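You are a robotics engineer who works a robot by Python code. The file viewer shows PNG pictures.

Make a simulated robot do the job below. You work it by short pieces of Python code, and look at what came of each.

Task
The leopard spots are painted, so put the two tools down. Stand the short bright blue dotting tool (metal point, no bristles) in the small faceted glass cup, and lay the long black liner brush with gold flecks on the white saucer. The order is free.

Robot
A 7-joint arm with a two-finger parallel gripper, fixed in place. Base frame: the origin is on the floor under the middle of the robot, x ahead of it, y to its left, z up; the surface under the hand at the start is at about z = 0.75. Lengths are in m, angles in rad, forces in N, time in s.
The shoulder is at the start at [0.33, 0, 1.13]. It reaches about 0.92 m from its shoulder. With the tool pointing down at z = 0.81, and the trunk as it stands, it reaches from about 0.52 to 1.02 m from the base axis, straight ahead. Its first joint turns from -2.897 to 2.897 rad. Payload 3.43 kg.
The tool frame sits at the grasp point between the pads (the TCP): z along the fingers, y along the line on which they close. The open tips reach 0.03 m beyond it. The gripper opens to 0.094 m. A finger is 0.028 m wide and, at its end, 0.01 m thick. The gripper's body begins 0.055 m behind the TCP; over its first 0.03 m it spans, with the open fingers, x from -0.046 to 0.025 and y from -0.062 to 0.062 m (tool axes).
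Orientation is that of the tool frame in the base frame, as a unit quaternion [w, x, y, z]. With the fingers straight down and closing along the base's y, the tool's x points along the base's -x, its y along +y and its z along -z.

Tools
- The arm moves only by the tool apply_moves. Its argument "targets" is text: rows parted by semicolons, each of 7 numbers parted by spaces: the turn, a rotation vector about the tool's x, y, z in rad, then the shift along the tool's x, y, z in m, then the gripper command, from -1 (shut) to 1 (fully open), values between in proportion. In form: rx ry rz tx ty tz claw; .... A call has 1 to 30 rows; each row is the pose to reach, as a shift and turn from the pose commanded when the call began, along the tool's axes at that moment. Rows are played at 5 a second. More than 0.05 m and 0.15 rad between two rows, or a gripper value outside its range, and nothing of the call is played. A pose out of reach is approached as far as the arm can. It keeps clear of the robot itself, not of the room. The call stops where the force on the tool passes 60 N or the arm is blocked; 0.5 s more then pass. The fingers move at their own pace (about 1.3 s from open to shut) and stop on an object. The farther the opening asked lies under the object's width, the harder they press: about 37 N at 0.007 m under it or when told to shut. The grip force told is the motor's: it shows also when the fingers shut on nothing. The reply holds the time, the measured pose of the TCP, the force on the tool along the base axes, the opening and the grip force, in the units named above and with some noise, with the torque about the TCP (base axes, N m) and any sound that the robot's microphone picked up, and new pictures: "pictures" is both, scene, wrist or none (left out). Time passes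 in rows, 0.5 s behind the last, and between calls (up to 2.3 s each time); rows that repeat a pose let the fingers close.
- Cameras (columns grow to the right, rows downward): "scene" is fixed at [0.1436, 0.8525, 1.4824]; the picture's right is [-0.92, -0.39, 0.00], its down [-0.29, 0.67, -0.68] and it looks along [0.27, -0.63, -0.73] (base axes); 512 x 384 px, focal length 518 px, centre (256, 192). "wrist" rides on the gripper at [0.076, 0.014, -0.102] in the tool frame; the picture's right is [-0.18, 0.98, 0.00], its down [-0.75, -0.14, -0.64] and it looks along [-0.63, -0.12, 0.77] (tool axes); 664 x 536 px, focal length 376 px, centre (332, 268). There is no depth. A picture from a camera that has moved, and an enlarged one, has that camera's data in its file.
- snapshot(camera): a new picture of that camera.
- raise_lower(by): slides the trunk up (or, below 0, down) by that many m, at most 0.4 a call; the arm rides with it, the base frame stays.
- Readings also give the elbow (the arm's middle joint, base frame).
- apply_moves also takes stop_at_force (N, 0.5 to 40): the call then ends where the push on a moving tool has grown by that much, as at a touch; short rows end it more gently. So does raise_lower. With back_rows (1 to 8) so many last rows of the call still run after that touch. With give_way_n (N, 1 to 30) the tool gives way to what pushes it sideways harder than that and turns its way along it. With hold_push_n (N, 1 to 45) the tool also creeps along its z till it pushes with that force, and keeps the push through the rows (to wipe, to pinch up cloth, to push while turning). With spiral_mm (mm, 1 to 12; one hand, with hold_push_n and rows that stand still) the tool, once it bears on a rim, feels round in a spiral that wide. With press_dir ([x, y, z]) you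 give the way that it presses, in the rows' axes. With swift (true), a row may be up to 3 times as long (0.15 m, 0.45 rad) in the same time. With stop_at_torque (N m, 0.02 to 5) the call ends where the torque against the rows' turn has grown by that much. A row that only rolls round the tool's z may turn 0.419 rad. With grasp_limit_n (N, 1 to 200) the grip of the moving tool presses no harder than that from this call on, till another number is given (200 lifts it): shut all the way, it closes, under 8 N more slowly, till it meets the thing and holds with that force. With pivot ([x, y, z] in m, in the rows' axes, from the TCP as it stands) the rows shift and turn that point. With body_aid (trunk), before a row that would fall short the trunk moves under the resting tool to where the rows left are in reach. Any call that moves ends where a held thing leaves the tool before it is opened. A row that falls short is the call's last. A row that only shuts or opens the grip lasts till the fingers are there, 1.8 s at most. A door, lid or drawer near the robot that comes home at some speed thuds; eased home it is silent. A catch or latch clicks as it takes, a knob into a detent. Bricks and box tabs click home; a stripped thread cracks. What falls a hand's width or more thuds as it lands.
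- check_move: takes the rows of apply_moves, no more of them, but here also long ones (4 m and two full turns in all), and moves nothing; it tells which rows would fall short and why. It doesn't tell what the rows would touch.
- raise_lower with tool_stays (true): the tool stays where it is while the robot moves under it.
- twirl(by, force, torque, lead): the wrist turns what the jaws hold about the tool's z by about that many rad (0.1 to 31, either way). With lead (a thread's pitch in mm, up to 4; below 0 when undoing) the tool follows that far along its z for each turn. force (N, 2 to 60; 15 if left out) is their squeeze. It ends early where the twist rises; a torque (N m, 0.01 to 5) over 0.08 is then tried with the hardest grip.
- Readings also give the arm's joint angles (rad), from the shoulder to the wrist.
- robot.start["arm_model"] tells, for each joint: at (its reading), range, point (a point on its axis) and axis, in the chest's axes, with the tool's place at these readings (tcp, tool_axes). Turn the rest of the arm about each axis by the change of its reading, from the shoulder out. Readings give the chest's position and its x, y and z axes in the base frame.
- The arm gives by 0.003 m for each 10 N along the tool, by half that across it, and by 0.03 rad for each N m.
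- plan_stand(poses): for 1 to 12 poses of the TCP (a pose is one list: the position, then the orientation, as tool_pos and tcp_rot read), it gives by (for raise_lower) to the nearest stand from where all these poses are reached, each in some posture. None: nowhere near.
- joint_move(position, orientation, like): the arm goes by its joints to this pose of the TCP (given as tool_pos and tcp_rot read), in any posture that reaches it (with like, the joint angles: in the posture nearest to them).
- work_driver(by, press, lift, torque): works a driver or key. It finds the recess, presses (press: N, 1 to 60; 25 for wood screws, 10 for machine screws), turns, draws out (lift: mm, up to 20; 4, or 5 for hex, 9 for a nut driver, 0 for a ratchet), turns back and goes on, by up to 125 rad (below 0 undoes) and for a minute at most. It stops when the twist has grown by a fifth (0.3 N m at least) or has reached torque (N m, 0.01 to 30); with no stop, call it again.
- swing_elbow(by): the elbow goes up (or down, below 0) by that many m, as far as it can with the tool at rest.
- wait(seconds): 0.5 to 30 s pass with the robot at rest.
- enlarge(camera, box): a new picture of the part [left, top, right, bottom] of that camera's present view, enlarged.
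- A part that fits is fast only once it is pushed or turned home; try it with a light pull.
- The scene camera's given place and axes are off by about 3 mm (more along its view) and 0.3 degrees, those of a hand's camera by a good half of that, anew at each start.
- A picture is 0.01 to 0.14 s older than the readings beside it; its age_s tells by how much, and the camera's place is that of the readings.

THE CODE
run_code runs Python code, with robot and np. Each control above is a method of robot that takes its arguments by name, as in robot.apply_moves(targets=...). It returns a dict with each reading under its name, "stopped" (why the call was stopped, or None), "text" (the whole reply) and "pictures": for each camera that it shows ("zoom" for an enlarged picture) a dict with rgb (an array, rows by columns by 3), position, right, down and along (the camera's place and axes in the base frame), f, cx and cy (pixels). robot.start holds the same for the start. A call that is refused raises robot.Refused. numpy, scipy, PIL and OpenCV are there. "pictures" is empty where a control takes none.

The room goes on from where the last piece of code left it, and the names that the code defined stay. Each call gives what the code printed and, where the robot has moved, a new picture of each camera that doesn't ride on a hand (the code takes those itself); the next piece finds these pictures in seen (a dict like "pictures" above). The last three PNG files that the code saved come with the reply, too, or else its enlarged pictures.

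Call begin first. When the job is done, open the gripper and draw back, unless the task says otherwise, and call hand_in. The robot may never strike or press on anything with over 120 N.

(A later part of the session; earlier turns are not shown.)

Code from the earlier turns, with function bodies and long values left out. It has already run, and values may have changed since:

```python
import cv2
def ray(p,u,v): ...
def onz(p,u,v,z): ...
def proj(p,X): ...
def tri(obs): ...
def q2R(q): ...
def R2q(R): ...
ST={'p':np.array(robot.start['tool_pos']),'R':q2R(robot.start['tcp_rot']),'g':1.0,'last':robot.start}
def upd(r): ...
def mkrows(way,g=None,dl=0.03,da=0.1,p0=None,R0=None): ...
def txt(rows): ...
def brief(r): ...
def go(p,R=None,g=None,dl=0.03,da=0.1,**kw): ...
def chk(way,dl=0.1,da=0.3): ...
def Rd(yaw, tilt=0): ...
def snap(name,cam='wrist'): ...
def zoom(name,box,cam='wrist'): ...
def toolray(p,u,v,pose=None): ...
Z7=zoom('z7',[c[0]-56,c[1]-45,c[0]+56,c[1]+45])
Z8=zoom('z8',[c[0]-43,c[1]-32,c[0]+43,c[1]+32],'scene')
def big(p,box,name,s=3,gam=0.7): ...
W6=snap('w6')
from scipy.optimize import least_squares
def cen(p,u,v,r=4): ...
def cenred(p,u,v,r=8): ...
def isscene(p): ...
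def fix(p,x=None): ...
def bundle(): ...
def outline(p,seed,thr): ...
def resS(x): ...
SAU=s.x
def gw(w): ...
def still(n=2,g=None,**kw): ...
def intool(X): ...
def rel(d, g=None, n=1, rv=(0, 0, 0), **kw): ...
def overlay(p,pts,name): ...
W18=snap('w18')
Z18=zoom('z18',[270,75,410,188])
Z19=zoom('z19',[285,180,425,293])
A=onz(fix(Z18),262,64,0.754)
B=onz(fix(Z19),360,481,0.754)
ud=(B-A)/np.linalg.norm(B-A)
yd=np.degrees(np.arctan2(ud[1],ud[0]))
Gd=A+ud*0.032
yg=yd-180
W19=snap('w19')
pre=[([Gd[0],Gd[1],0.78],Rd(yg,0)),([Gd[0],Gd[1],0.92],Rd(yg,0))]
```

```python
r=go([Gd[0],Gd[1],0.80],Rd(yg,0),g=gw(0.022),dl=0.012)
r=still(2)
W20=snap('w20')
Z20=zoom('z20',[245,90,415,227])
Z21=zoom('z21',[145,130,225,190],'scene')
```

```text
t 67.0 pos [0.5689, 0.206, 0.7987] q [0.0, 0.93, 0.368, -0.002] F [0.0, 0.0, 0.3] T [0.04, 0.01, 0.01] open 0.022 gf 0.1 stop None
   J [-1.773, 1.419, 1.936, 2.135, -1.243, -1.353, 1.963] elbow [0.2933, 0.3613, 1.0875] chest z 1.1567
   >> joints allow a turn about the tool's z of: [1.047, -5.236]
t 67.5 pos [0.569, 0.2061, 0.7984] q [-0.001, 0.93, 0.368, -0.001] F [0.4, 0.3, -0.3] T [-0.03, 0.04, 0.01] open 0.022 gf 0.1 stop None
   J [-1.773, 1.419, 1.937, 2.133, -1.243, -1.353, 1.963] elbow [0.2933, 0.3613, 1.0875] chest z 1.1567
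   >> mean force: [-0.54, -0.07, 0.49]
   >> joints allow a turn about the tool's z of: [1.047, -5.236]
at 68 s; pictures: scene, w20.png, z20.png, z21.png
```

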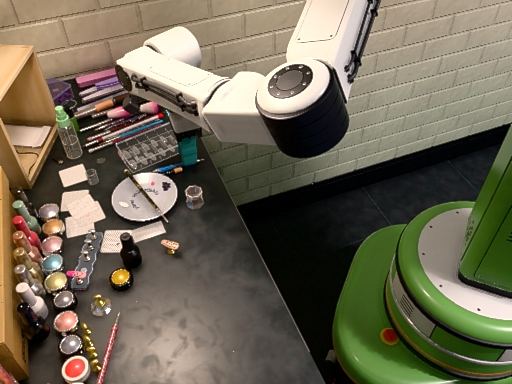

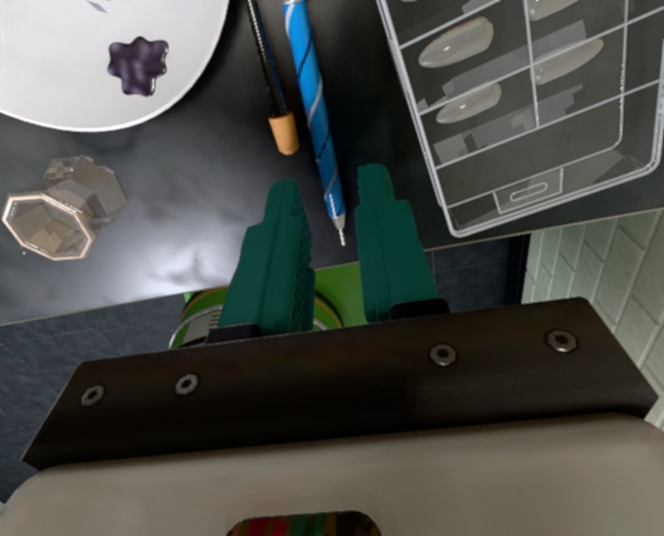

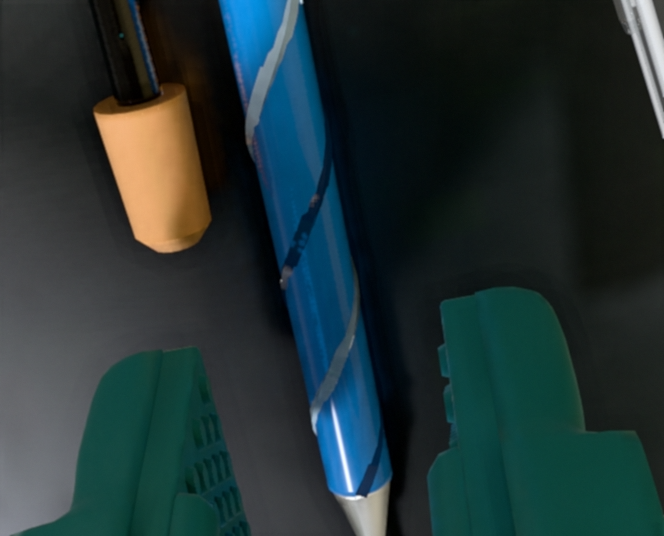

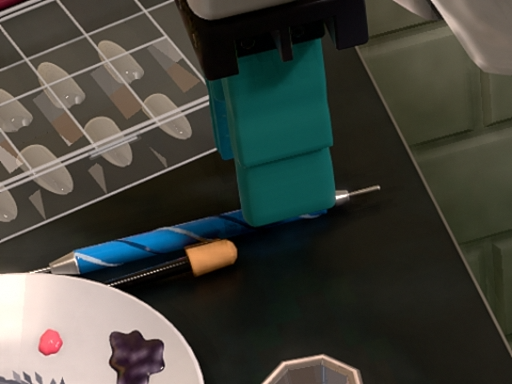

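```python
a_=onz(fix(W20),343.5,245.5,0.754);b_=onz(fix(W20),293,2,0.754);bit=onz(fix(Z20),173,243,0.754)
print('A',intool(a_),'B body',intool(b_),'bit',intool(bit))
ta,tb=intool(a_),intool(b_)
y0=ta[1]+(tb[1]-ta[1])*(0-ta[0])/(tb[0]-ta[0]);dx=intool(bit)[0]-0.0185
print('lateral',y0,'dx',dx,'yaw err',np.degrees(np.arctan2(tb[1]-ta[1],tb[0]-ta[0])))
d=ST['R']@np.array([dx,y0,0]);d[2]=0.786-ST['p'][2]
assert np.linalg.norm(d[:2])<0.005
r=rel(d,n=4)
W21=snap('w21')
r=rel([0,0,-0.009],n=15,stop_at_force=2.5)
W22=snap('w22')
Z22=zoom('z22',[145,130,225,190],'scene')
```

```text
A [-0.0347 -0.0031  0.0444] B body [ 0.0639 -0.0025  0.0443] bit [ 0.016  -0.0167  0.0444]
lateral -0.002902748380187935 dx -0.00254405714854377 yaw err 0.3748688025519263
t 68.8 pos [0.5655, 0.2077, 0.7874] q [0.0, 0.93, 0.368, -0.001] F [-0.2, -0.2, -0.7] T [0.01, 0.0, 0.03] open 0.022 gf 0.0 stop None
   J [-1.782, 1.403, 1.962, 2.124, -1.216, -1.337, 1.972] elbow [0.2903, 0.3642, 1.0834] chest z 1.1567
   >> joints allow a turn about the tool's z of: [1.047, -5.411]
t 72.0 pos [0.5647, 0.2069, 0.779] q [0.0, 0.93, 0.368, -0.001] F [0.0, 0.3, 1.6] T [0.04, -0.03, 0.04] open 0.022 gf 0.0 stop stopped in row 14: the force on the tool changed by as much as was asked; the commanded pose now lies on the row's line, as far along as the tool got
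   J [-1.78, 1.393, 1.976, 2.115, -1.203, -1.33, 1.974] elbow [0.2873, 0.3634, 1.076] chest z 1.1568
   >> joints allow a turn about the tool's z of: [1.047, -5.411]
   >> stopped in row 14: the force on the tool changed by as much as was asked; the commanded pose now lies on the row's line, as far along as the tool got
at 72 s; pictures: scene, w21.png, w22.png, z22.png
```

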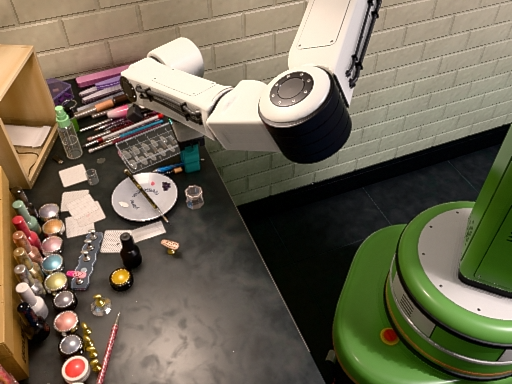

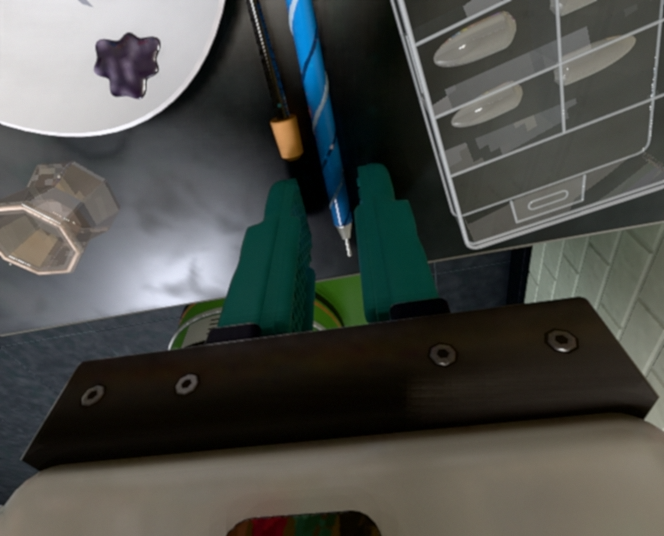

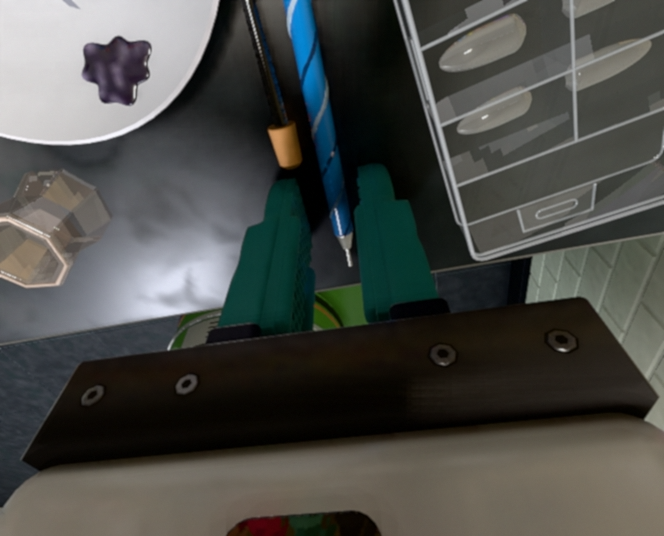

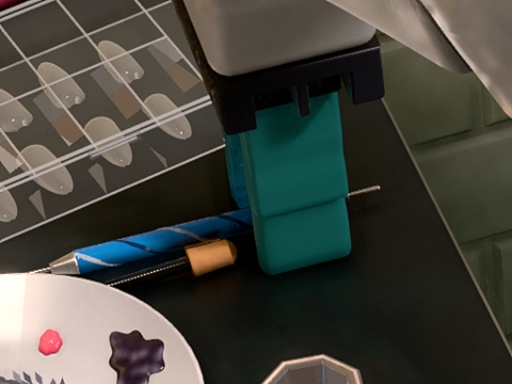

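```python
d=ST['R']@np.array([0.0005,0.001,0]);d[2]=0.001
r=rel(d)
r=still(2)
r=still(7,g=-1,grasp_limit_n=15)
W23=snap('w23')
r=rel([0,0,0.012],n=4)
r=rel([0,0,0.03],n=5)
W24=snap('w24')
Z23=zoom('z23',[135,115,235,190],'scene')
```

```text
t 72.5 pos [0.5653, 0.2068, 0.7796] q [-0.001, 0.93, 0.368, -0.001] F [-0.6, -0.2, 0.5] T [0.0, -0.03, 0.0] open 0.022 gf 0.0 stop None
   J [-1.777, 1.393, 1.972, 2.114, -1.204, -1.332, 1.97] elbow [0.2898, 0.3626, 1.0787] chest z 1.1567
   >> joints allow a turn about the tool's z of: [1.047, -5.411]
t 73.0 pos [0.5653, 0.2068, 0.7797] q [0.0, 0.93, 0.368, -0.002] F [-0.4, -0.8, -0.3] T [-0.03, -0.02, -0.02] open 0.022 gf 0.0 stop None
   J [-1.777, 1.393, 1.972, 2.114, -1.204, -1.332, 1.972] elbow [0.2898, 0.3626, 1.0787] chest z 1.1567
   >> mean force: [-0.08, 0.22, -0.25]
   >> joints allow a turn about the tool's z of: [1.047, -5.411]
t 75.6 pos [0.5651, 0.2068, 0.7799] q [0.0, 0.93, 0.368, 0.0] F [-0.2, 0.6, 0.0] T [-0.03, 0.0, 0.02] open 0.0061 gf 32.4 stop None
   J [-1.778, 1.393, 1.972, 2.115, -1.201, -1.33, 1.97] elbow [0.2876, 0.363, 1.078] chest z 1.1567
   >> mean force: [0.18, -0.03, -0.29]
   >> joints allow a turn about the tool's z of: [1.047, -5.411]
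t 76.7 pos [0.5669, 0.2058, 0.7932] q [0.0, 0.93, 0.368, 0.0] F [0.3, 0.0, 0.4] T [0.01, -0.02, -0.01] open 0.0061 gf 31.9 stop None
   J [-1.78, 1.412, 1.951, 2.133, -1.225, -1.342, 1.965] elbow [0.2868, 0.3632, 1.0847] chest z 1.1567
   >> joints allow a turn about the tool's z of: [1.047, -5.411]
t 78.0 pos [0.5655, 0.2064, 0.8231] q [0.001, 0.93, 0.367, 0.0] F [0.0, -0.5, -0.3] T [-0.01, 0.0, -0.04] open 0.0061 gf 32.6 stop None
   J [-1.787, 1.454, 1.894, 2.169, -1.288, -1.374, 1.958] elbow [0.2848, 0.3673, 1.1017] chest z 1.1568
   >> joints allow a turn about the tool's z of: [1.047, -5.236]
at 78 s; pictures: scene, w23.png, w24.png, z23.png
```

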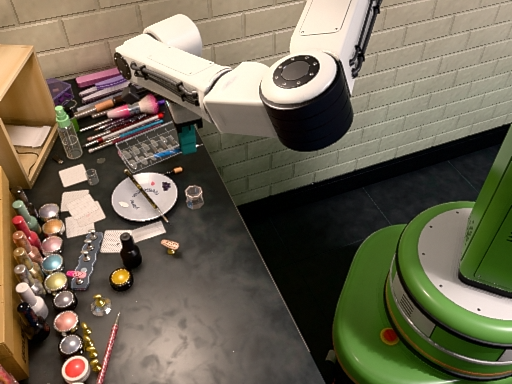

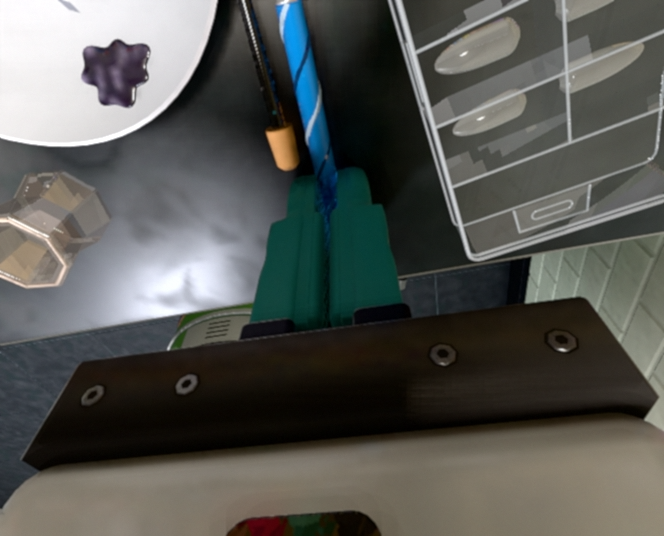

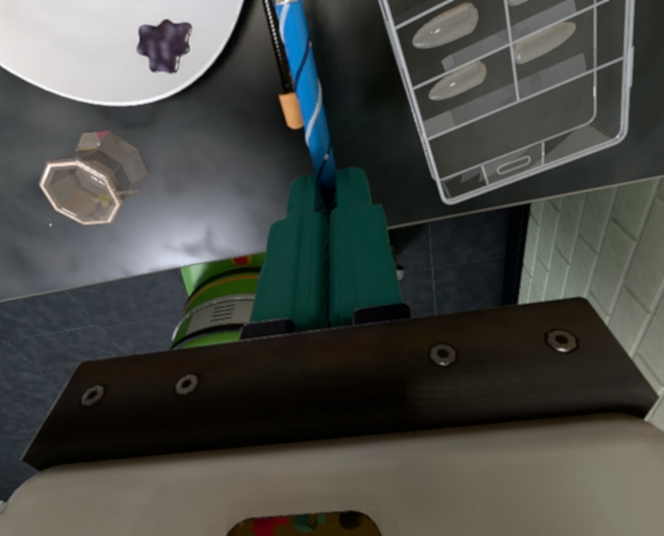

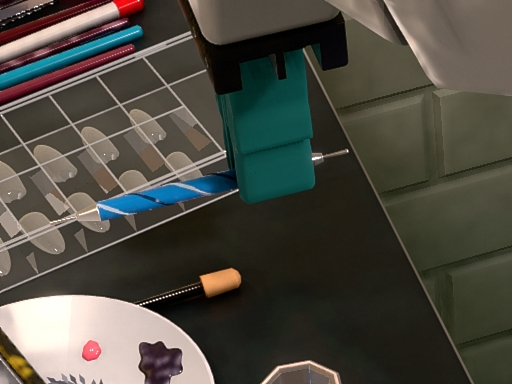

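```python
TO=[]  # tip observations: (picture,u,v,pose)
TO.append((Z23,51,223,(ST['p'].copy(),ST['R'].copy())))
print('tipB',intool(onz(fix(Z23),51,223,ST['p'][2]-0.026)),'tipA',intool(onz(fix(Z23),348,151,ST['p'][2]-0.026)))
r=go([0.565,0.215,0.91],Rd(yg,0),dl=0.015)
r=go([0.55,0.27,0.92],Rd(-60,0),dl=0.015)
r=go([0.55,0.30,0.92],Rd(11,0),dl=0.015)
TIP=np.array([0.0885,0,0.026])
def hvec(h): return np.array([np.cos(np.radians(h)),np.sin(np.radians(h)),0])
for h in (11,56):
  for t in (45,60):
    print(h,t,end=': ')
    R=Rd(h,t);Pq=np.array([0.51,0.294,0.767])-hvec(h)*0.007-R@TIP
    way=[([0.55,0.30,0.92],Rd(h,0)),(Pq+[0,0,0.07],R),(Pq,R),(Pq-R[:,2]*0.06,R)]
    rows=mkrows(way,dl=0.2,da=0.3)
    r=robot.check_move(targets=txt(rows));print(len(rows),r['text'][:260])
Z24=zoom('z24',[100,80,260,230],'scene')
```

```text
tipB [0.085  0.0029 0.0259] tipA [-0.0316  0.0031  0.026 ]
t 79.7 pos [0.5651, 0.2162, 0.9101] q [0.0, 0.93, 0.367, 0.001] F [0.2, 0.3, 0.7] T [-0.01, -0.01, -0.01] open 0.0061 gf 32.4 stop None
   J [-1.817, 1.58, 1.705, 2.218, -1.496, -1.457, 1.984] elbow [0.2735, 0.3693, 1.1555] chest z 1.1567
   >> joints allow a turn about the tool's z of: [0.873, -5.061]
t 82.8 pos [0.5501, 0.2668, 0.9201] q [0.0, 0.5, 0.866, 0.0] F [-0.2, -0.5, 1.0] T [0.02, -0.01, -0.02] open 0.0061 gf 31.9 stop None
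   J [-1.932, 1.531, 1.639, 2.128, -1.503, -1.534, 0.848] elbow [0.2308, 0.3573, 1.1424] chest z 1.1567
   >> joints allow a turn about the tool's z of: [2.094, -3.84]
t 85.7 pos [0.5506, 0.3018, 0.9197] q [0.0, -0.093, 0.996, 0.0] F [0.5, -0.5, 0.7] T [0.0, 0.03, 0.01] open 0.0061 gf 31.6 stop None
   J [-1.96, 1.464, 1.587, 2.04, -1.47, -1.607, -0.265] elbow [0.225, 0.357, 1.1146] chest z 1.1567
   >> joints allow a turn about the tool's z of: [3.142, -2.793]
11 45: 6 every row is in reach
11 60: 7 every row is in reach
56 45: 8 would fall short: row 8 (row 8: joint 4 at its end (1 is at the shoulder); short by 0.026 m and 0.0 rad; the last pose is in reach with the trunk moved by 0.1 m; with body_aid the robot looks for a place from which the rows are in reach)
56 60: 9 would fall short: row 7, 8, 9 (row 7: joint 4 at its end (1 is at the shoulder); short by 0.011 m and 0.314 rad; the last pose is in reach with the trunk moved by 0.05 m; with body_aid the robot looks for a place from which the rows are in reach)
at 86 s; pictures: scene, z24.png
```

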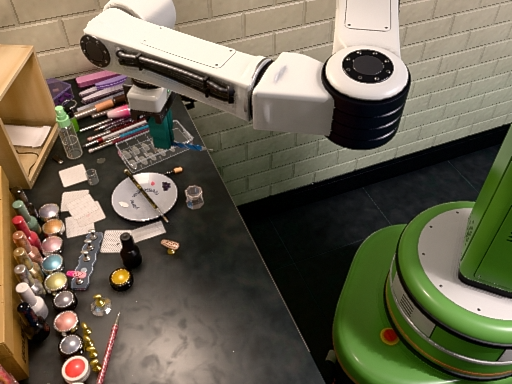

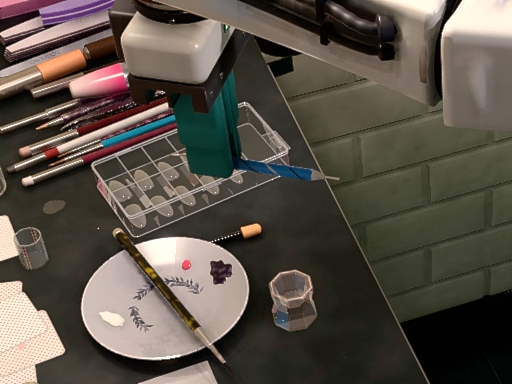

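```python
TO.append((Z24,339,179,(ST['p'].copy(),ST['R'].copy())))
r=robot.raise_lower(by=0.06);upd(r);brief(r)
rimZ7=[(250,200),(350,198),(420,268),(421,366),(354,435),(257,437),(183,370),(181,272)]
P=np.array([onz(fix(Z7),*uv,0.783) for uv in rimZ7]);c=P.mean(0);print(c,np.linalg.norm(P-c,axis=1).mean(),np.degrees(np.arctan2(P[:,1]-c[1],P[:,0]-c[0]))%45)
print(tri([(fix(Z7),301.5,318),(fix(Z8),254,148),(fix(W6),237.5,132),(fix(W18),585.5,174),(fix(W19),135,143.5),(fix(W20),48,226),(fix(W24),82,191)]))
H=15
R=Rd(H,55)
tipw=np.array([0.510,0.293,0.835])
r=go(tipw-R@TIP+[0,0,0.02],R,dl=0.015,da=0.06)
r=go(tipw-R@TIP,R,dl=0.01)
W25=snap('w25')
Z25=zoom('z25',[145,115,265,215],'scene')
```

```text
t 87.0 pos [0.5503, 0.3015, 0.9793] q [-0.001, -0.092, 0.996, -0.001] F [0.6, -0.7, 0.1] T [-0.01, 0.01, 0.0] open 0.0061 gf 32.3 stop None
   J [-1.955, 1.545, 1.646, 2.04, -1.515, -1.517, -0.271] elbow [0.2258, 0.3584, 1.2032] chest z 1.2179
[0.5101 0.2927 0.783 ] 0.014880643931390797 [13.9991 13.9253 14.1661 14.3258 14.9033 14.6916 13.6337 14.1444]
(array([0.5091, 0.2939, 0.7848]), [array([ 8.7, -6.2]), array([-1.7, -1. ]), array([-0.3, -1.2]), array([0.3, 1.7]), array([3., 0.]), array([2.6, 2.7]), array([-0.4, -1. ])])
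t 90.7 pos [0.5384, 0.3008, 0.9438] q [0.461, -0.117, 0.877, 0.063] F [-0.1, 0.4, -0.6] T [0.0, 0.02, -0.02] open 0.0061 gf 32.1 stop None
   J [-2.662, 1.136, 1.88, 2.299, -1.107, -0.679, 0.075] elbow [0.0521, 0.1858, 1.0485] chest z 1.2164
   >> joints allow a turn about the tool's z of: [5.061, -3.316]
t 91.6 pos [0.538, 0.2995, 0.921] q [0.457, -0.117, 0.879, 0.061] F [0.0, -0.1, -0.1] T [0.0, 0.0, -0.03] open 0.0061 gf 32.2 stop None
   J [-2.667, 1.122, 1.934, 2.264, -1.086, -0.646, 0.105] elbow [0.0553, 0.1795, 1.0481] chest z 1.2163
   >> joints allow a turn about the tool's z of: [5.236, -3.316]
at 92 s; pictures: scene, w25.png, z25.png
```

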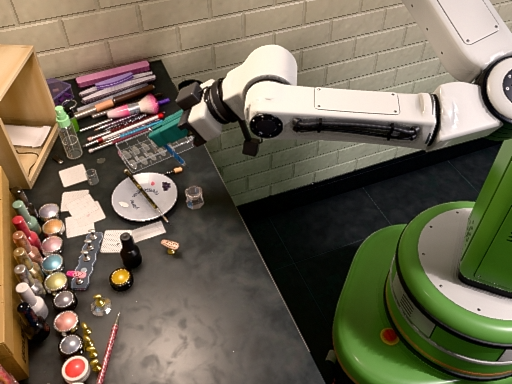

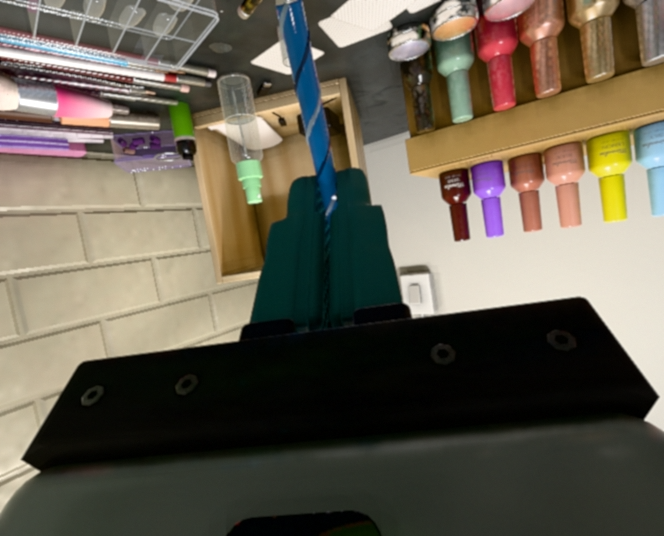

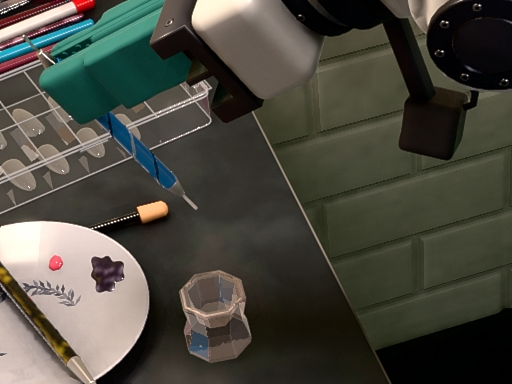

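```python
TO.append((Z25,196.5,208.5,(ST['p'].copy(),ST['R'].copy())))
def fitTip():
    def res(x):
        out=[(x[0]-0.087)/0.003,(x[1])/0.0015,(x[2]-0.026)/0.0015]+list(x[3:]/0.002)
        for p,u,v,(P,R) in TO:
            out+=list((proj(fix(p),P+R@x[:3]+x[3:])-[u,v])/(p['f']*0.001))
        return np.array(out)
    s=least_squares(res,[0.087,0,0.026,0,0,0]);print('tip',s.x[:3],'off',s.x[3:],np.round(s.fun[6:],1));return s.x
x=fitTip();TIP=x[:3]
H=14.3;R=Rd(H,55)
CUP=np.array([0.5095,0.2932,0.783])
tipw=np.array([CUP[0],CUP[1],0.797])+hvec(H)*0.004
r=go(tipw-R@TIP,R,dl=0.008)
r=still(2)
print('tip',ST['p']+ST['R']@TIP)
W26=snap('w26')
Z26=zoom('z26',[160,155,230,215],'scene')
```

```text
tip [ 0.0856 -0.0002  0.0267] off [ 0.0008 -0.0014  0.0019] [ 0.   0.3 -0.6 -0.1  0.6  0.4]
t 93.1 pos [0.5391, 0.3028, 0.8829] q [0.454, -0.11, 0.883, 0.057] F [0.0, 0.0, -0.6] T [0.02, 0.0, 0.03] open 0.0061 gf 31.7 stop None
   J [-2.653, 1.112, 2.026, 2.178, -1.087, -0.557, 0.182] elbow [0.0597, 0.1842, 1.0398] chest z 1.2163
   >> joints allow a turn about the tool's z of: [5.061, -3.491]
t 93.6 pos [0.5391, 0.3027, 0.883] q [0.454, -0.11, 0.883, 0.057] F [-0.3, -0.4, 0.0] T [0.0, -0.01, 0.0] open 0.0061 gf 32.1 stop None
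   J [-2.653, 1.112, 2.025, 2.178, -1.087, -0.557, 0.182] elbow [0.0597, 0.1842, 1.0398] chest z 1.2163
   >> mean force: [-0.21, 0.02, -0.12]
   >> joints allow a turn about the tool's z of: [5.061, -3.491]
tip [0.5119 0.2957 0.7978]
at 94 s; pictures: scene, w26.png, z26.png
```

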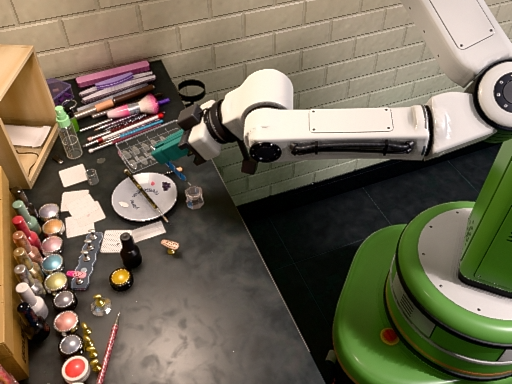

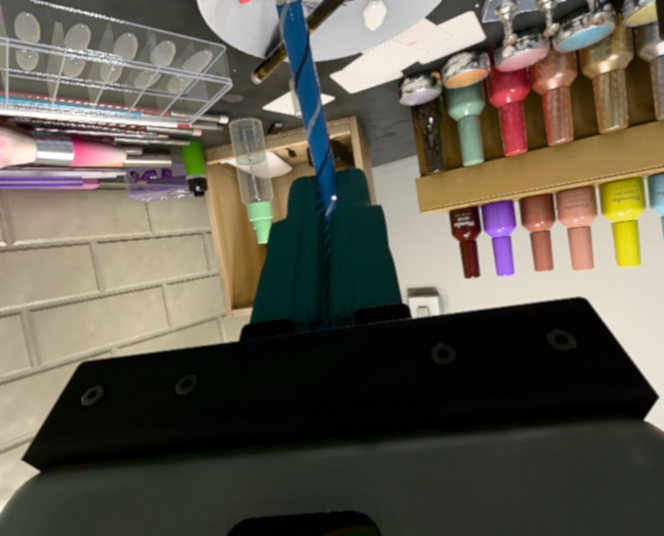

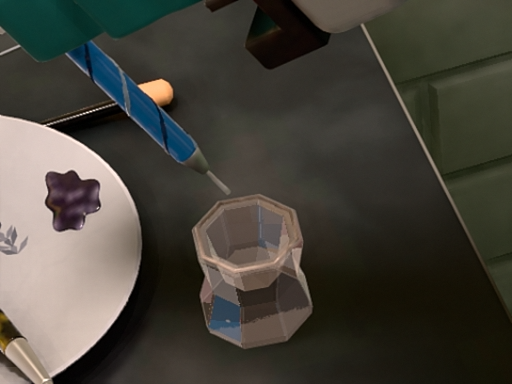

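```python
def b3(u,v): return (160+u/4,95+v/4)
def octp(c,r,z,k): a=np.radians(14.3+45*k);return np.array([c[0]+r*np.cos(a),c[1]+r*np.sin(a),z])
o_rim=[(434,72),(625,158),(672,320),(538,470),(321,511),(134,420),(94,267),(218,115)]
o_base=[(160,835),(358,927),(598,878),(738,705)]
o_fl=[(303,370),(440,340),(548,390)]
o_in=[(240,155),(430,115),(585,182),(140,268)]
def b2(u,v): return (150+u/3,140+v/3)
t_rim=[(297,180),(598,171),(812,386),(813,680),(612,887),(318,891),(103,697),(93,401)]
t_fl=[(373,273),(548,269),(668,388),(671,556),(555,678),(387,682),(265,568),(260,402)]
t_base=[(307,51),(622,40),(843,258),(102,283)]
def near(p,c,r,z,uv):
    E=[proj(p,octp(c,r,z,k))-uv for k in range(8)];return min(E,key=np.linalg.norm)
def resC(x):
    c1=x[:2];c2=x[2:4];zr,rr,rb,zf,rf,zi,ri=x[4:11];out=[];p=fix(Sb);q=fix(Z7)
    for uv in o_rim: out+=list(near(p,c1,rr,zr,b3(*uv)))
    for uv in o_base: out+=list(near(p,c1,rb,0.7507,b3(*uv)))
    for uv in o_fl: out+=list(near(p,c1,rf,zf,b3(*uv)))
    for uv in o_in: out+=list(near(p,c1,ri,zi,b3(*uv)))
    for uv in t_rim: out+=list(near(q,c2,rr,zr,b2(*uv)))
    for uv in t_fl: out+=list(near(q,c2,rf,zf,b2(*uv)))
    for uv in t_base: out+=list(near(q,c2,rb,0.7507,b2(*uv)))
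    return np.array(out)
s=least_squares(resC,[0.450,0.353,0.510,0.293,0.784,0.015,0.0175,0.768,0.009,0.781,0.013],x_scale=0.001);print(s.x,np.abs(s.fun).max())
cm=s.x
Cs=onz(fix(Z26),247.5,233,cm[4]);print('cup by scene',Cs)
TO.append((Z26,230,192.5,(ST['p'].copy(),ST['R'].copy())));x=fitTip()
Z27=zoom('z27',[172,170,216,214],'scene')
```

```text
[0.4508 0.3532 0.5105 0.2925 0.7819 0.015  0.0169 0.7671 0.009  0.7813
 0.0126] 4.4758563734482095
cup by scene [0.5101 0.2913 0.7819]
tip [ 0.0856 -0.0003  0.0267] off [ 0.0008 -0.0015  0.0019] [ 0.1  0.2 -0.5 -0.3  0.7  0.2 -0.2  0.5]
at 94 s; pictures: z27.png
```

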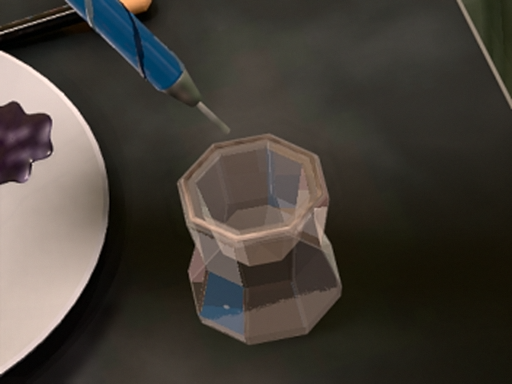

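```python
TIP=x[:3];OFF=np.array([0.001,-0.002,0.0012]);CUP=np.array([0.5093,0.2932,0.781])
hv=hvec(H);lv=hvec(H+90)
def tipnow():
    t=ST['p']+ST['R']@TIP;d=t-CUP
    print('tip',t,'radial %.4f lateral %.4f'%(d@hv,d@lv),'lean %.1f'%np.degrees(np.arccos(-ST['R'][2,0])));return t
def tipto(rad,lat,z,**kw):
    t=ST['p']+ST['R']@TIP;w=np.array([CUP[0],CUP[1],z])+hv*rad+lv*lat
    d=w-t;n=kw.pop('n',max(2,int(np.linalg.norm(d)/0.002)+1))
    r=rel(d,n=n,**kw);tipnow();return r
r=tipto(-0.004,0,0.786)
Z28=zoom('z28',[172,170,216,214],'scene')
print(proj(fix(Z28),tipnow()+OFF))
r=tipto(-0.0045,0,0.773,stop_at_force=2)
Z29=zoom('z29',[172,170,216,214],'scene')
print(proj(fix(Z29),tipnow()+OFF))
W27=snap('w27')
```

```text
t 95.3 pos [0.5329, 0.2984, 0.8708] q [0.454, -0.11, 0.883, 0.055] F [-0.1, -0.1, -0.2] T [-0.03, -0.03, -0.03] open 0.0061 gf 31.6 stop None
   J [-2.67, 1.119, 2.066, 2.166, -1.089, -0.52, 0.206] elbow [0.0553, 0.1804, 1.0366] chest z 1.2163
   >> joints allow a turn about the tool's z of: [5.061, -3.491]
tip [0.5057 0.291  0.7857] radial -0.0040 lateral -0.0013 lean 35.6
tip [0.5057 0.291  0.7857] radial -0.0040 lateral -0.0013 lean 35.6
[270.5458 168.0382]
t 97.0 pos [0.5336, 0.2992, 0.8588] q [0.454, -0.109, 0.883, 0.056] F [-0.3, 0.5, 0.2] T [-0.01, 0.02, 0.01] open 0.0061 gf 31.8 stop None
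   J [-2.665, 1.119, 2.096, 2.135, -1.094, -0.483, 0.23] elbow [0.0551, 0.1821, 1.0361] chest z 1.2163
   >> joints allow a turn about the tool's z of: [5.061, -3.491]
tip [0.5064 0.292  0.7737] radial -0.0031 lateral -0.0004 lean 35.6
tip [0.5064 0.292  0.7737] radial -0.0031 lateral -0.0004 lean 35.6
[270.4569 209.0495]
at 97 s; pictures: scene, z28.png, z29.png, w27.png
```

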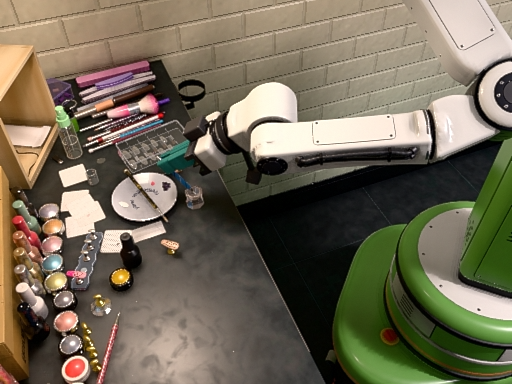

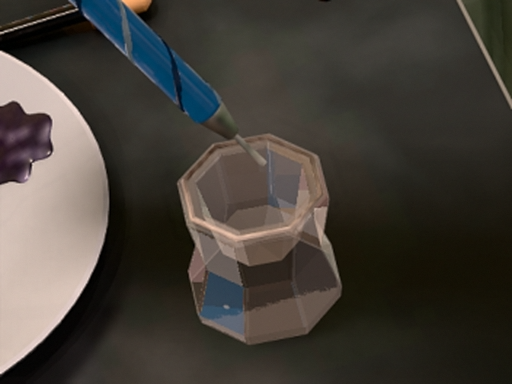

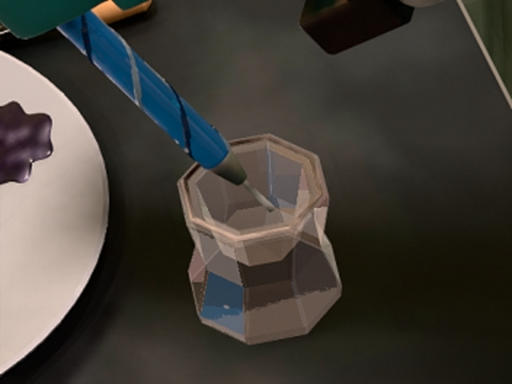

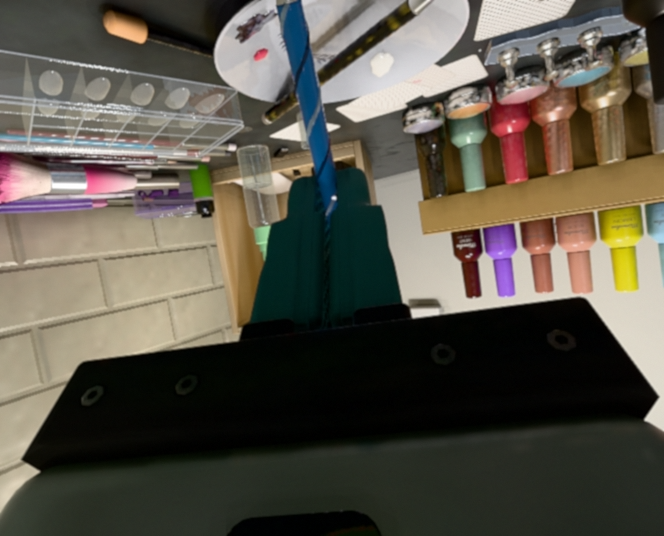

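```python
r=rel(-hv*0.0015+np.array([0,0,-0.0105]),n=26,stop_at_force=1.3);tipnow()
r=still(4);tipnow()
Z30=zoom('z30',[172,170,216,214],'scene')
W28=snap('w28')
def cupshift(a,b,box=(195,265,345,350)):
    A=a['rgb'].astype(np.float32).mean(2);B=b['rgb'].astype(np.float32).mean(2)
    t=A[box[1]:box[3],box[0]:box[2]];m=cv2.matchTemplate(B,t,cv2.TM_CCOEFF_NORMED);_,mx,_,l=cv2.minMaxLoc(m)
    print('cup shift px',l[0]-box[0],l[1]-box[1],round(mx,2))
cupshift(Z27,Z30)
```

```text
t 101.8 pos [0.5319, 0.2998, 0.8509] q [0.453, -0.11, 0.883, 0.057] F [-0.7, -0.9, 0.9] T [0.03, 0.05, -0.01] open 0.0061 gf 32.0 stop stopped in row 22: the force on the tool changed by as much as was asked; the commanded pose now lies on the row's line, as far along as the tool got
   J [-2.663, 1.119, 2.117, 2.115, -1.096, -0.459, 0.244] elbow [0.0576, 0.1811, 1.0393] chest z 1.2163
   >> joints allow a turn about the tool's z of: [5.061, -3.491]
   >> stopped in row 22: the force on the tool changed by as much as was asked; the commanded pose now lies on the row's line, as far along as the tool got
tip [0.5046 0.2926 0.7658] radial -0.0047 lateral 0.0006 lean 35.7
t 102.7 pos [0.5318, 0.2998, 0.8503] q [0.456, -0.109, 0.881, 0.057] F [-0.9, 0.5, 1.9] T [-0.04, 0.08, -0.01] open 0.0061 gf 32.4 stop None
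   J [-2.665, 1.119, 2.122, 2.115, -1.098, -0.449, 0.251] elbow [0.0568, 0.1773, 1.038] chest z 1.2164
   >> mean force: [-0.5, 0.14, 1.09]
   >> joints allow a turn about the tool's z of: [5.061, -3.491]
tip [0.5051 0.2928 0.765 ] radial -0.0042 lateral 0.0007 lean 35.3
cup shift px -5 -3 0.83
at 103 s; pictures: scene, z30.png, w28.png
```

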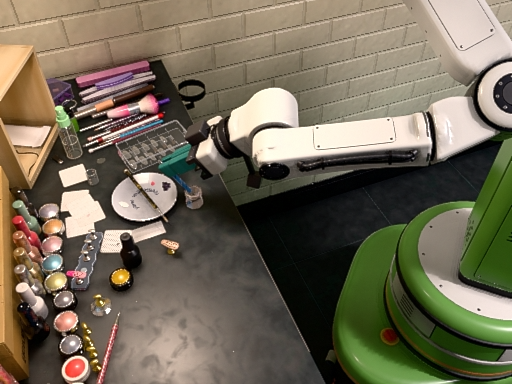

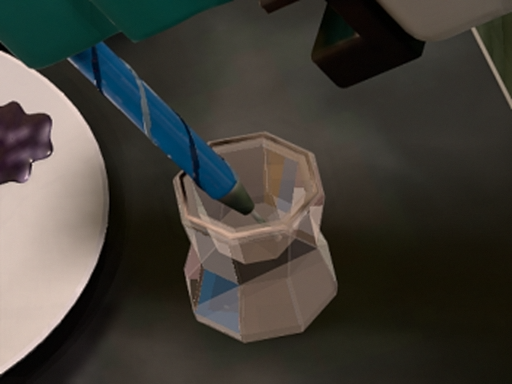

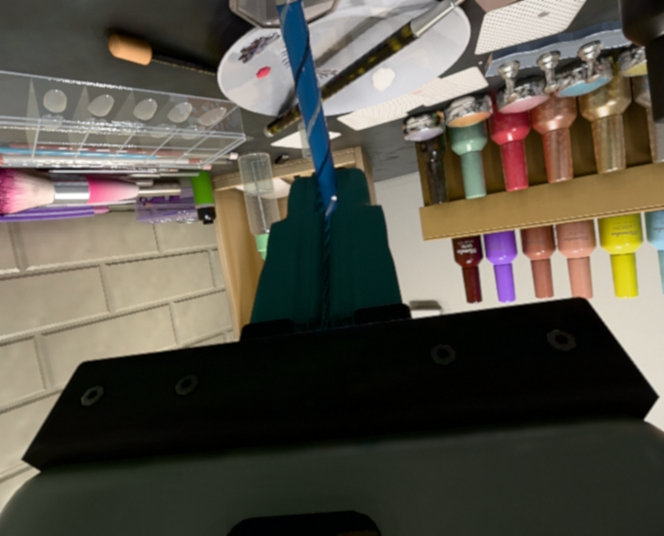

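```python
r=rel([0,0,0.0008],n=2);r=still(4);tipnow()
Z31=zoom('z31',[220,0,350,105])
Z32=zoom('z32',[178,178,208,208],'scene')
def cuppts(c,off=np.zeros(3)):
    return [octp(c,0.015,0.7807,k)+off for k in range(8)]+[octp(c,0.009,0.766,k)+off for k in range(8)]
Z33=zoom('z33',[172,170,216,214],'scene');cupshift(Z27,Z33)
print('cup by scene',onz(fix(Z33),248,180,0.7819)-OFF, 'before',onz(fix(Z27),253,184,0.7819)-OFF)
overlay(Z31,cuppts(CUP+hv*0.001),'z31o')
overlay(Z32,cuppts(CUP+hv*0.001,OFF)+[tipnow()+OFF],'z32o')
```

```text
t 103.5 pos [0.5317, 0.3, 0.8508] q [0.456, -0.109, 0.881, 0.057] F [-0.1, -0.4, 0.8] T [-0.01, 0.0, -0.01] open 0.0061 gf 32.1 stop None
   J [-2.665, 1.121, 2.121, 2.115, -1.1, -0.447, 0.25] elbow [0.0554, 0.1786, 1.0369] chest z 1.2163
   >> joints allow a turn about the tool's z of: [5.061, -3.491]
t 104.3 pos [0.5308, 0.2998, 0.851] q [0.457, -0.11, 0.881, 0.057] F [0.0, -0.7, -0.3] T [-0.03, 0.01, 0.01] open 0.0061 gf 32.3 stop None
   J [-2.665, 1.121, 2.122, 2.115, -1.1, -0.445, 0.251] elbow [0.0554, 0.1786, 1.0369] chest z 1.2163
   >> mean force: [-0.4, 0.04, -0.11]
   >> joints allow a turn about the tool's z of: [5.061, -3.491]
tip [0.5042 0.2927 0.7657] radial -0.0050 lateral 0.0008 lean 35.2
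cup shift px -4 -2 0.9
cup by scene [0.511  0.2919 0.7807] before [0.5095 0.2925 0.7807]
tip [0.5042 0.2927 0.7657] radial -0.0050 lateral 0.0008 lean 35.2
at 104 s; pictures: scene, z33.png, z31o.png, z32o.png
```

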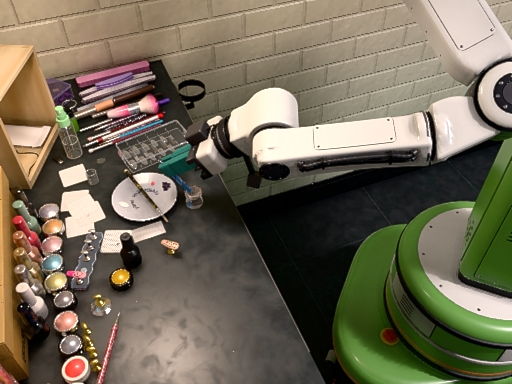

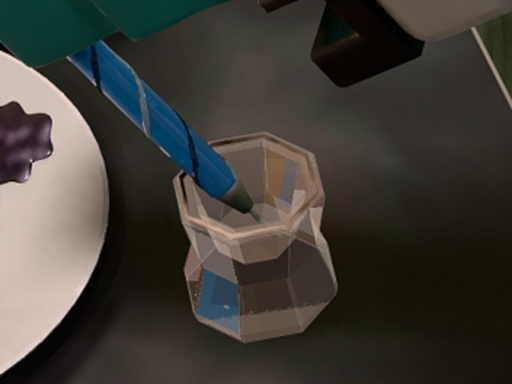

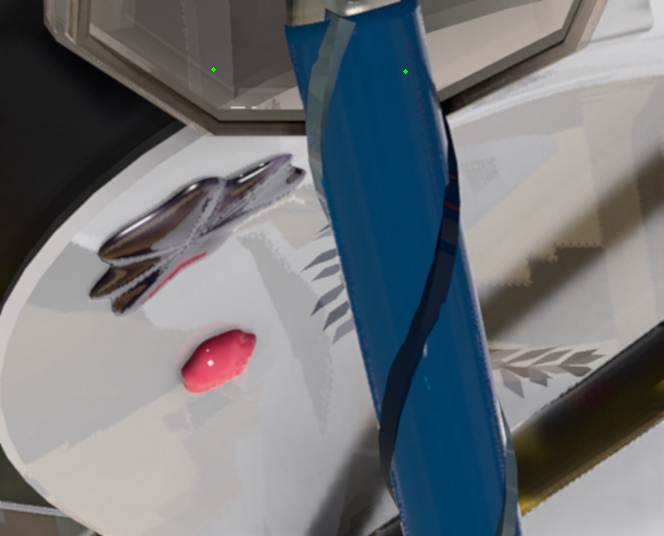

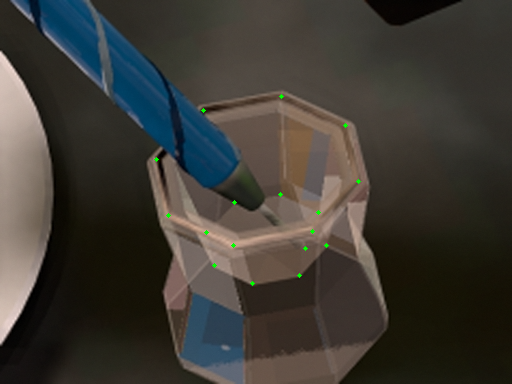

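```python
for nm,q in (('cal',fix(Z31)),('raw',Z31)):
    print(nm,'pink',proj(q,[0.6039,0.2861,0.7608]-OFF*0.5),'obs (218,361)','junction',proj(q,ST['p']+ST['R']@np.array([0.0671,0,0.0267])),'obs (352,12)')
    print('  rim',[np.round(proj(q,octp(CUP+hv*0.001,0.015,0.7807,k))) for k in (-2,-1,0,1,2)])
    print('  saucer rim',[np.round(proj(q,[SAU[0]+SAU[3]*np.cos(a),SAU[1]+SAU[3]*np.sin(a),0.7665])) for a in np.radians([180,200,220,240,260,280,300])])
print(tri([(fix(Z31),210,128),(fix(Z32),203,109)]))
print(tri([(fix(Z31),574,47),(fix(Z32),167,218)]))
print(tri([(fix(Z31),70,33),(fix(Z32),281,95)]))
```

```text
cal pink [230.014  352.4477] obs (218,361) junction [388.6354 -41.2626] obs (352,12)
  rim [array([ 75., -27.]), array([213.,  70.]), array([406.,  72.]), array([573., -15.]), array([ 635., -164.])]
  saucer rim [array([769., -71.]), array([459., -12.]), array([195., 103.]), array([ 35., 239.]), array([-17., 364.]), array([ 19., 462.]), array([111., 529.])]
raw pink [220.9856 381.6567] obs (218,361) junction [367.4096  14.9549] obs (352,12)
  rim [array([59., 29.]), array([197., 120.]), array([386., 122.]), array([549.,  39.]), array([ 608., -101.])]
  saucer rim [array([748., -22.]), array([442.,  34.]), array([183., 145.]), array([ 25., 274.]), array([-24., 394.]), array([ 11., 488.]), array([104., 553.])]
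(array([0.5233, 0.2851, 0.7838]), [array([ 0.2, -0.7]), array([ 0.5, -0. ])])
(array([0.5181, 0.3061, 0.7837]), [array([ 2. , -4.6]), array([ 0.1, -1.4])])
(array([0.5141, 0.2781, 0.7837]), [array([-0.4,  0.8]), array([0.6, 0.5])])
at 104 s; pictures: none, as the robot has not moved
```

```python
def shift2(a,b,box=(195,275,345,350)):
    A=cv2.GaussianBlur(a['rgb'].astype(np.float32).mean(2),(0,0),1.2);B=cv2.GaussianBlur(b['rgb'].astype(np.float32).mean(2),(0,0),1.2)
    t=A[box[1]:box[3],box[0]:box[2]];m=cv2.matchTemplate(B,t,cv2.TM_CCOEFF_NORMED);_,mx,_,l=cv2.minMaxLoc(m)
    f=lambda a,b,c:0.5*(a-c)/(a-2*b+c)
    x,y=l;return np.round([x-box[0]+f(m[y,x-1],m[y,x],m[y,x+1]),y-box[1]+f(m[y-1,x],m[y,x],m[y+1,x]),mx],2)
def quiet(f,*a,**k):
    import io,contextlib
    with contextlib.redirect_stdout(io.StringIO()): return f(*a,**k)
BOX=[172,170,216,214]
quiet(rel,np.array([0,0,0.0008])+lv*0.0005,n=2)
ref=zoom('zr',BOX,'scene');print(shift2(Z33,ref))
for i in range(5):
    r=quiet(rel,-hv*0.001,n=2);r=quiet(still,2)
    z=zoom('zs',BOX,'scene');sh=shift2(ref,z);print(i,sh,r['contact_force'],end=' ');tipnow()
    if np.hypot(*sh[:2])>1.5: break
Z34=z
Z35=zoom('z35',[220,0,350,105])
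```

```text
[ 0. -0.  1.]
0 [ 0.01 -0.    1.  ] [-1.0, 0.2, -0.3] tip [0.5047 0.292  0.7668] radial -0.0048 lateral 0.0000 lean 35.1
1 [0.   0.01 1.  ] [0.1, 0.1, 0.3] tip [0.5026 0.2925 0.7666] radial -0.0067 lateral 0.0010 lean 35.1
2 [0.   0.01 1.  ] [-1.1, -0.7, 0.1] tip [0.5015 0.2921 0.7675] radial -0.0079 lateral 0.0009 lean 35.1
3 [ 0.14 -0.65  0.85] [0.5, -0.2, -0.7] tip [0.5016 0.2931 0.7658] radial -0.0075 lateral 0.0018 lean 35.2
4 [ 4.66 -0.87  0.71] [-0.6, -0.1, 0.1] tip [0.4999 0.2927 0.7659] radial -0.0093 lateral 0.0019 lean 35.1
at 111 s; pictures: scene, zr.png, zs.png, z35.png
```

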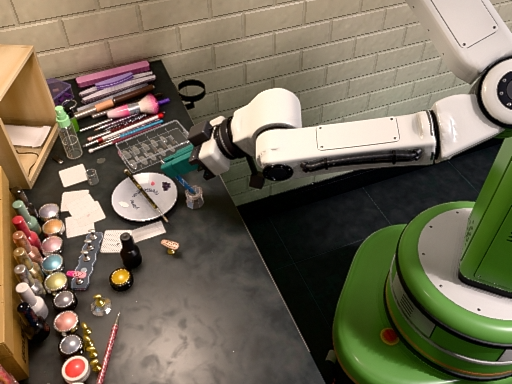

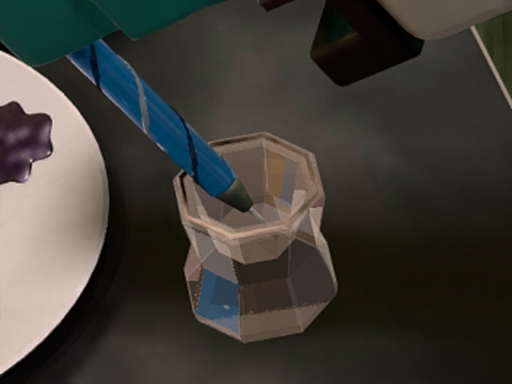

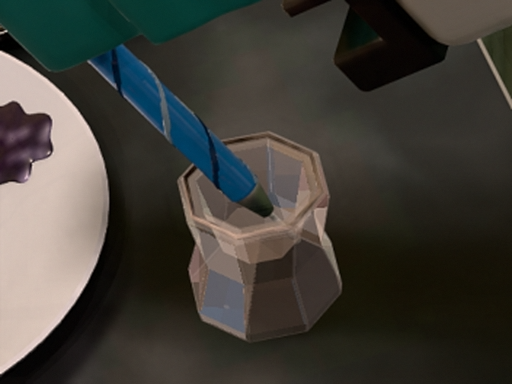

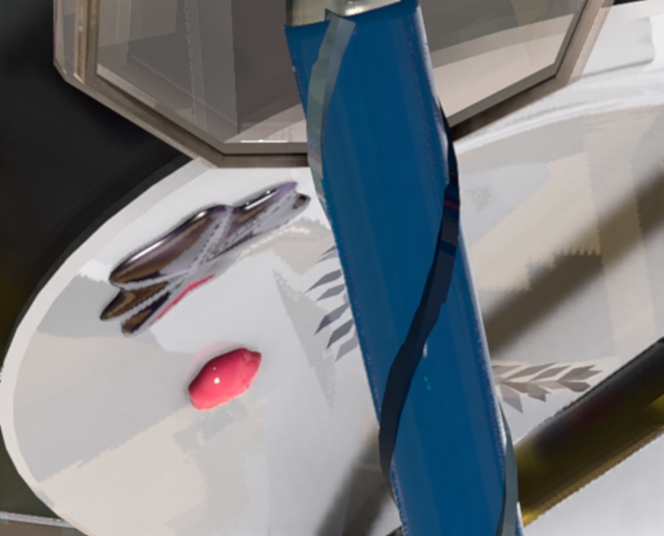

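```python
r=quiet(rel,hv*0.001+np.array([0,0,0.0012]),n=3);r=still(3);tipnow()
Z36=zoom('z36',BOX,'scene');print(shift2(ref,Z36),shift2(Z27,Z36),shift2(Z34,Z36))
r=rel([0,0,-0.004],n=16,stop_at_force=1.2);r=still(4);tipnow()
Z37=zoom('z37',BOX,'scene');print(shift2(Z36,Z37))
Z38=zoom('z38',[220,0,350,105])
```

```text
t 112.1 pos [0.5295, 0.3006, 0.8526] q [0.458, -0.11, 0.88, 0.058] F [-0.5, 0.0, 0.1] T [0.01, 0.0, 0.03] open 0.0061 gf 32.1 stop None
   J [-2.669, 1.134, 2.128, 2.121, -1.114, -0.436, 0.257] elbow [0.0516, 0.1765, 1.041] chest z 1.2163
   >> mean force: [0.19, 0.02, -0.05]
   >> joints allow a turn about the tool's z of: [5.061, -3.491]
tip [0.5031 0.2936 0.7672] radial -0.0059 lateral 0.0020 lean 35.0
[ 4.66 -1.05  0.9 ] [ 0.28 -2.62  0.85] [ 78.84 -90.07   0.82]
t 114.9 pos [0.5276, 0.2996, 0.85] q [0.457, -0.11, 0.881, 0.058] F [0.3, 0.3, 1.2] T [-0.02, -0.02, 0.02] open 0.0061 gf 32.2 stop stopped in row 12: the force on the tool changed by as much as was asked; the commanded pose now lies on the row's line, as far along as the tool got
   J [-2.669, 1.133, 2.133, 2.115, -1.11, -0.431, 0.258] elbow [0.0549, 0.1795, 1.0415] chest z 1.2164
   >> joints allow a turn about the tool's z of: [5.061, -3.491]
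   >> stopped in row 12: the force on the tool changed by as much as was asked; the commanded pose now lies on the row's line, as far along as the tool got
t 115.8 pos [0.5275, 0.2995, 0.85] q [0.457, -0.11, 0.881, 0.059] F [0.6, 0.0, 2.5] T [-0.05, 0.05, 0.0] open 0.0061 gf 32.2 stop None
   J [-2.669, 1.133, 2.133, 2.115, -1.11, -0.431, 0.258] elbow [0.0549, 0.1795, 1.0415] chest z 1.2163
   >> mean force: [0.08, 0.22, 1.42]
   >> joints allow a turn about the tool's z of: [5.061, -3.491]
tip [0.5009 0.2926 0.7647] radial -0.0083 lateral 0.0015 lean 35.1
[-0.18  0.1   0.82]
at 116 s; pictures: scene, z36.png, z37.png, z38.png
```

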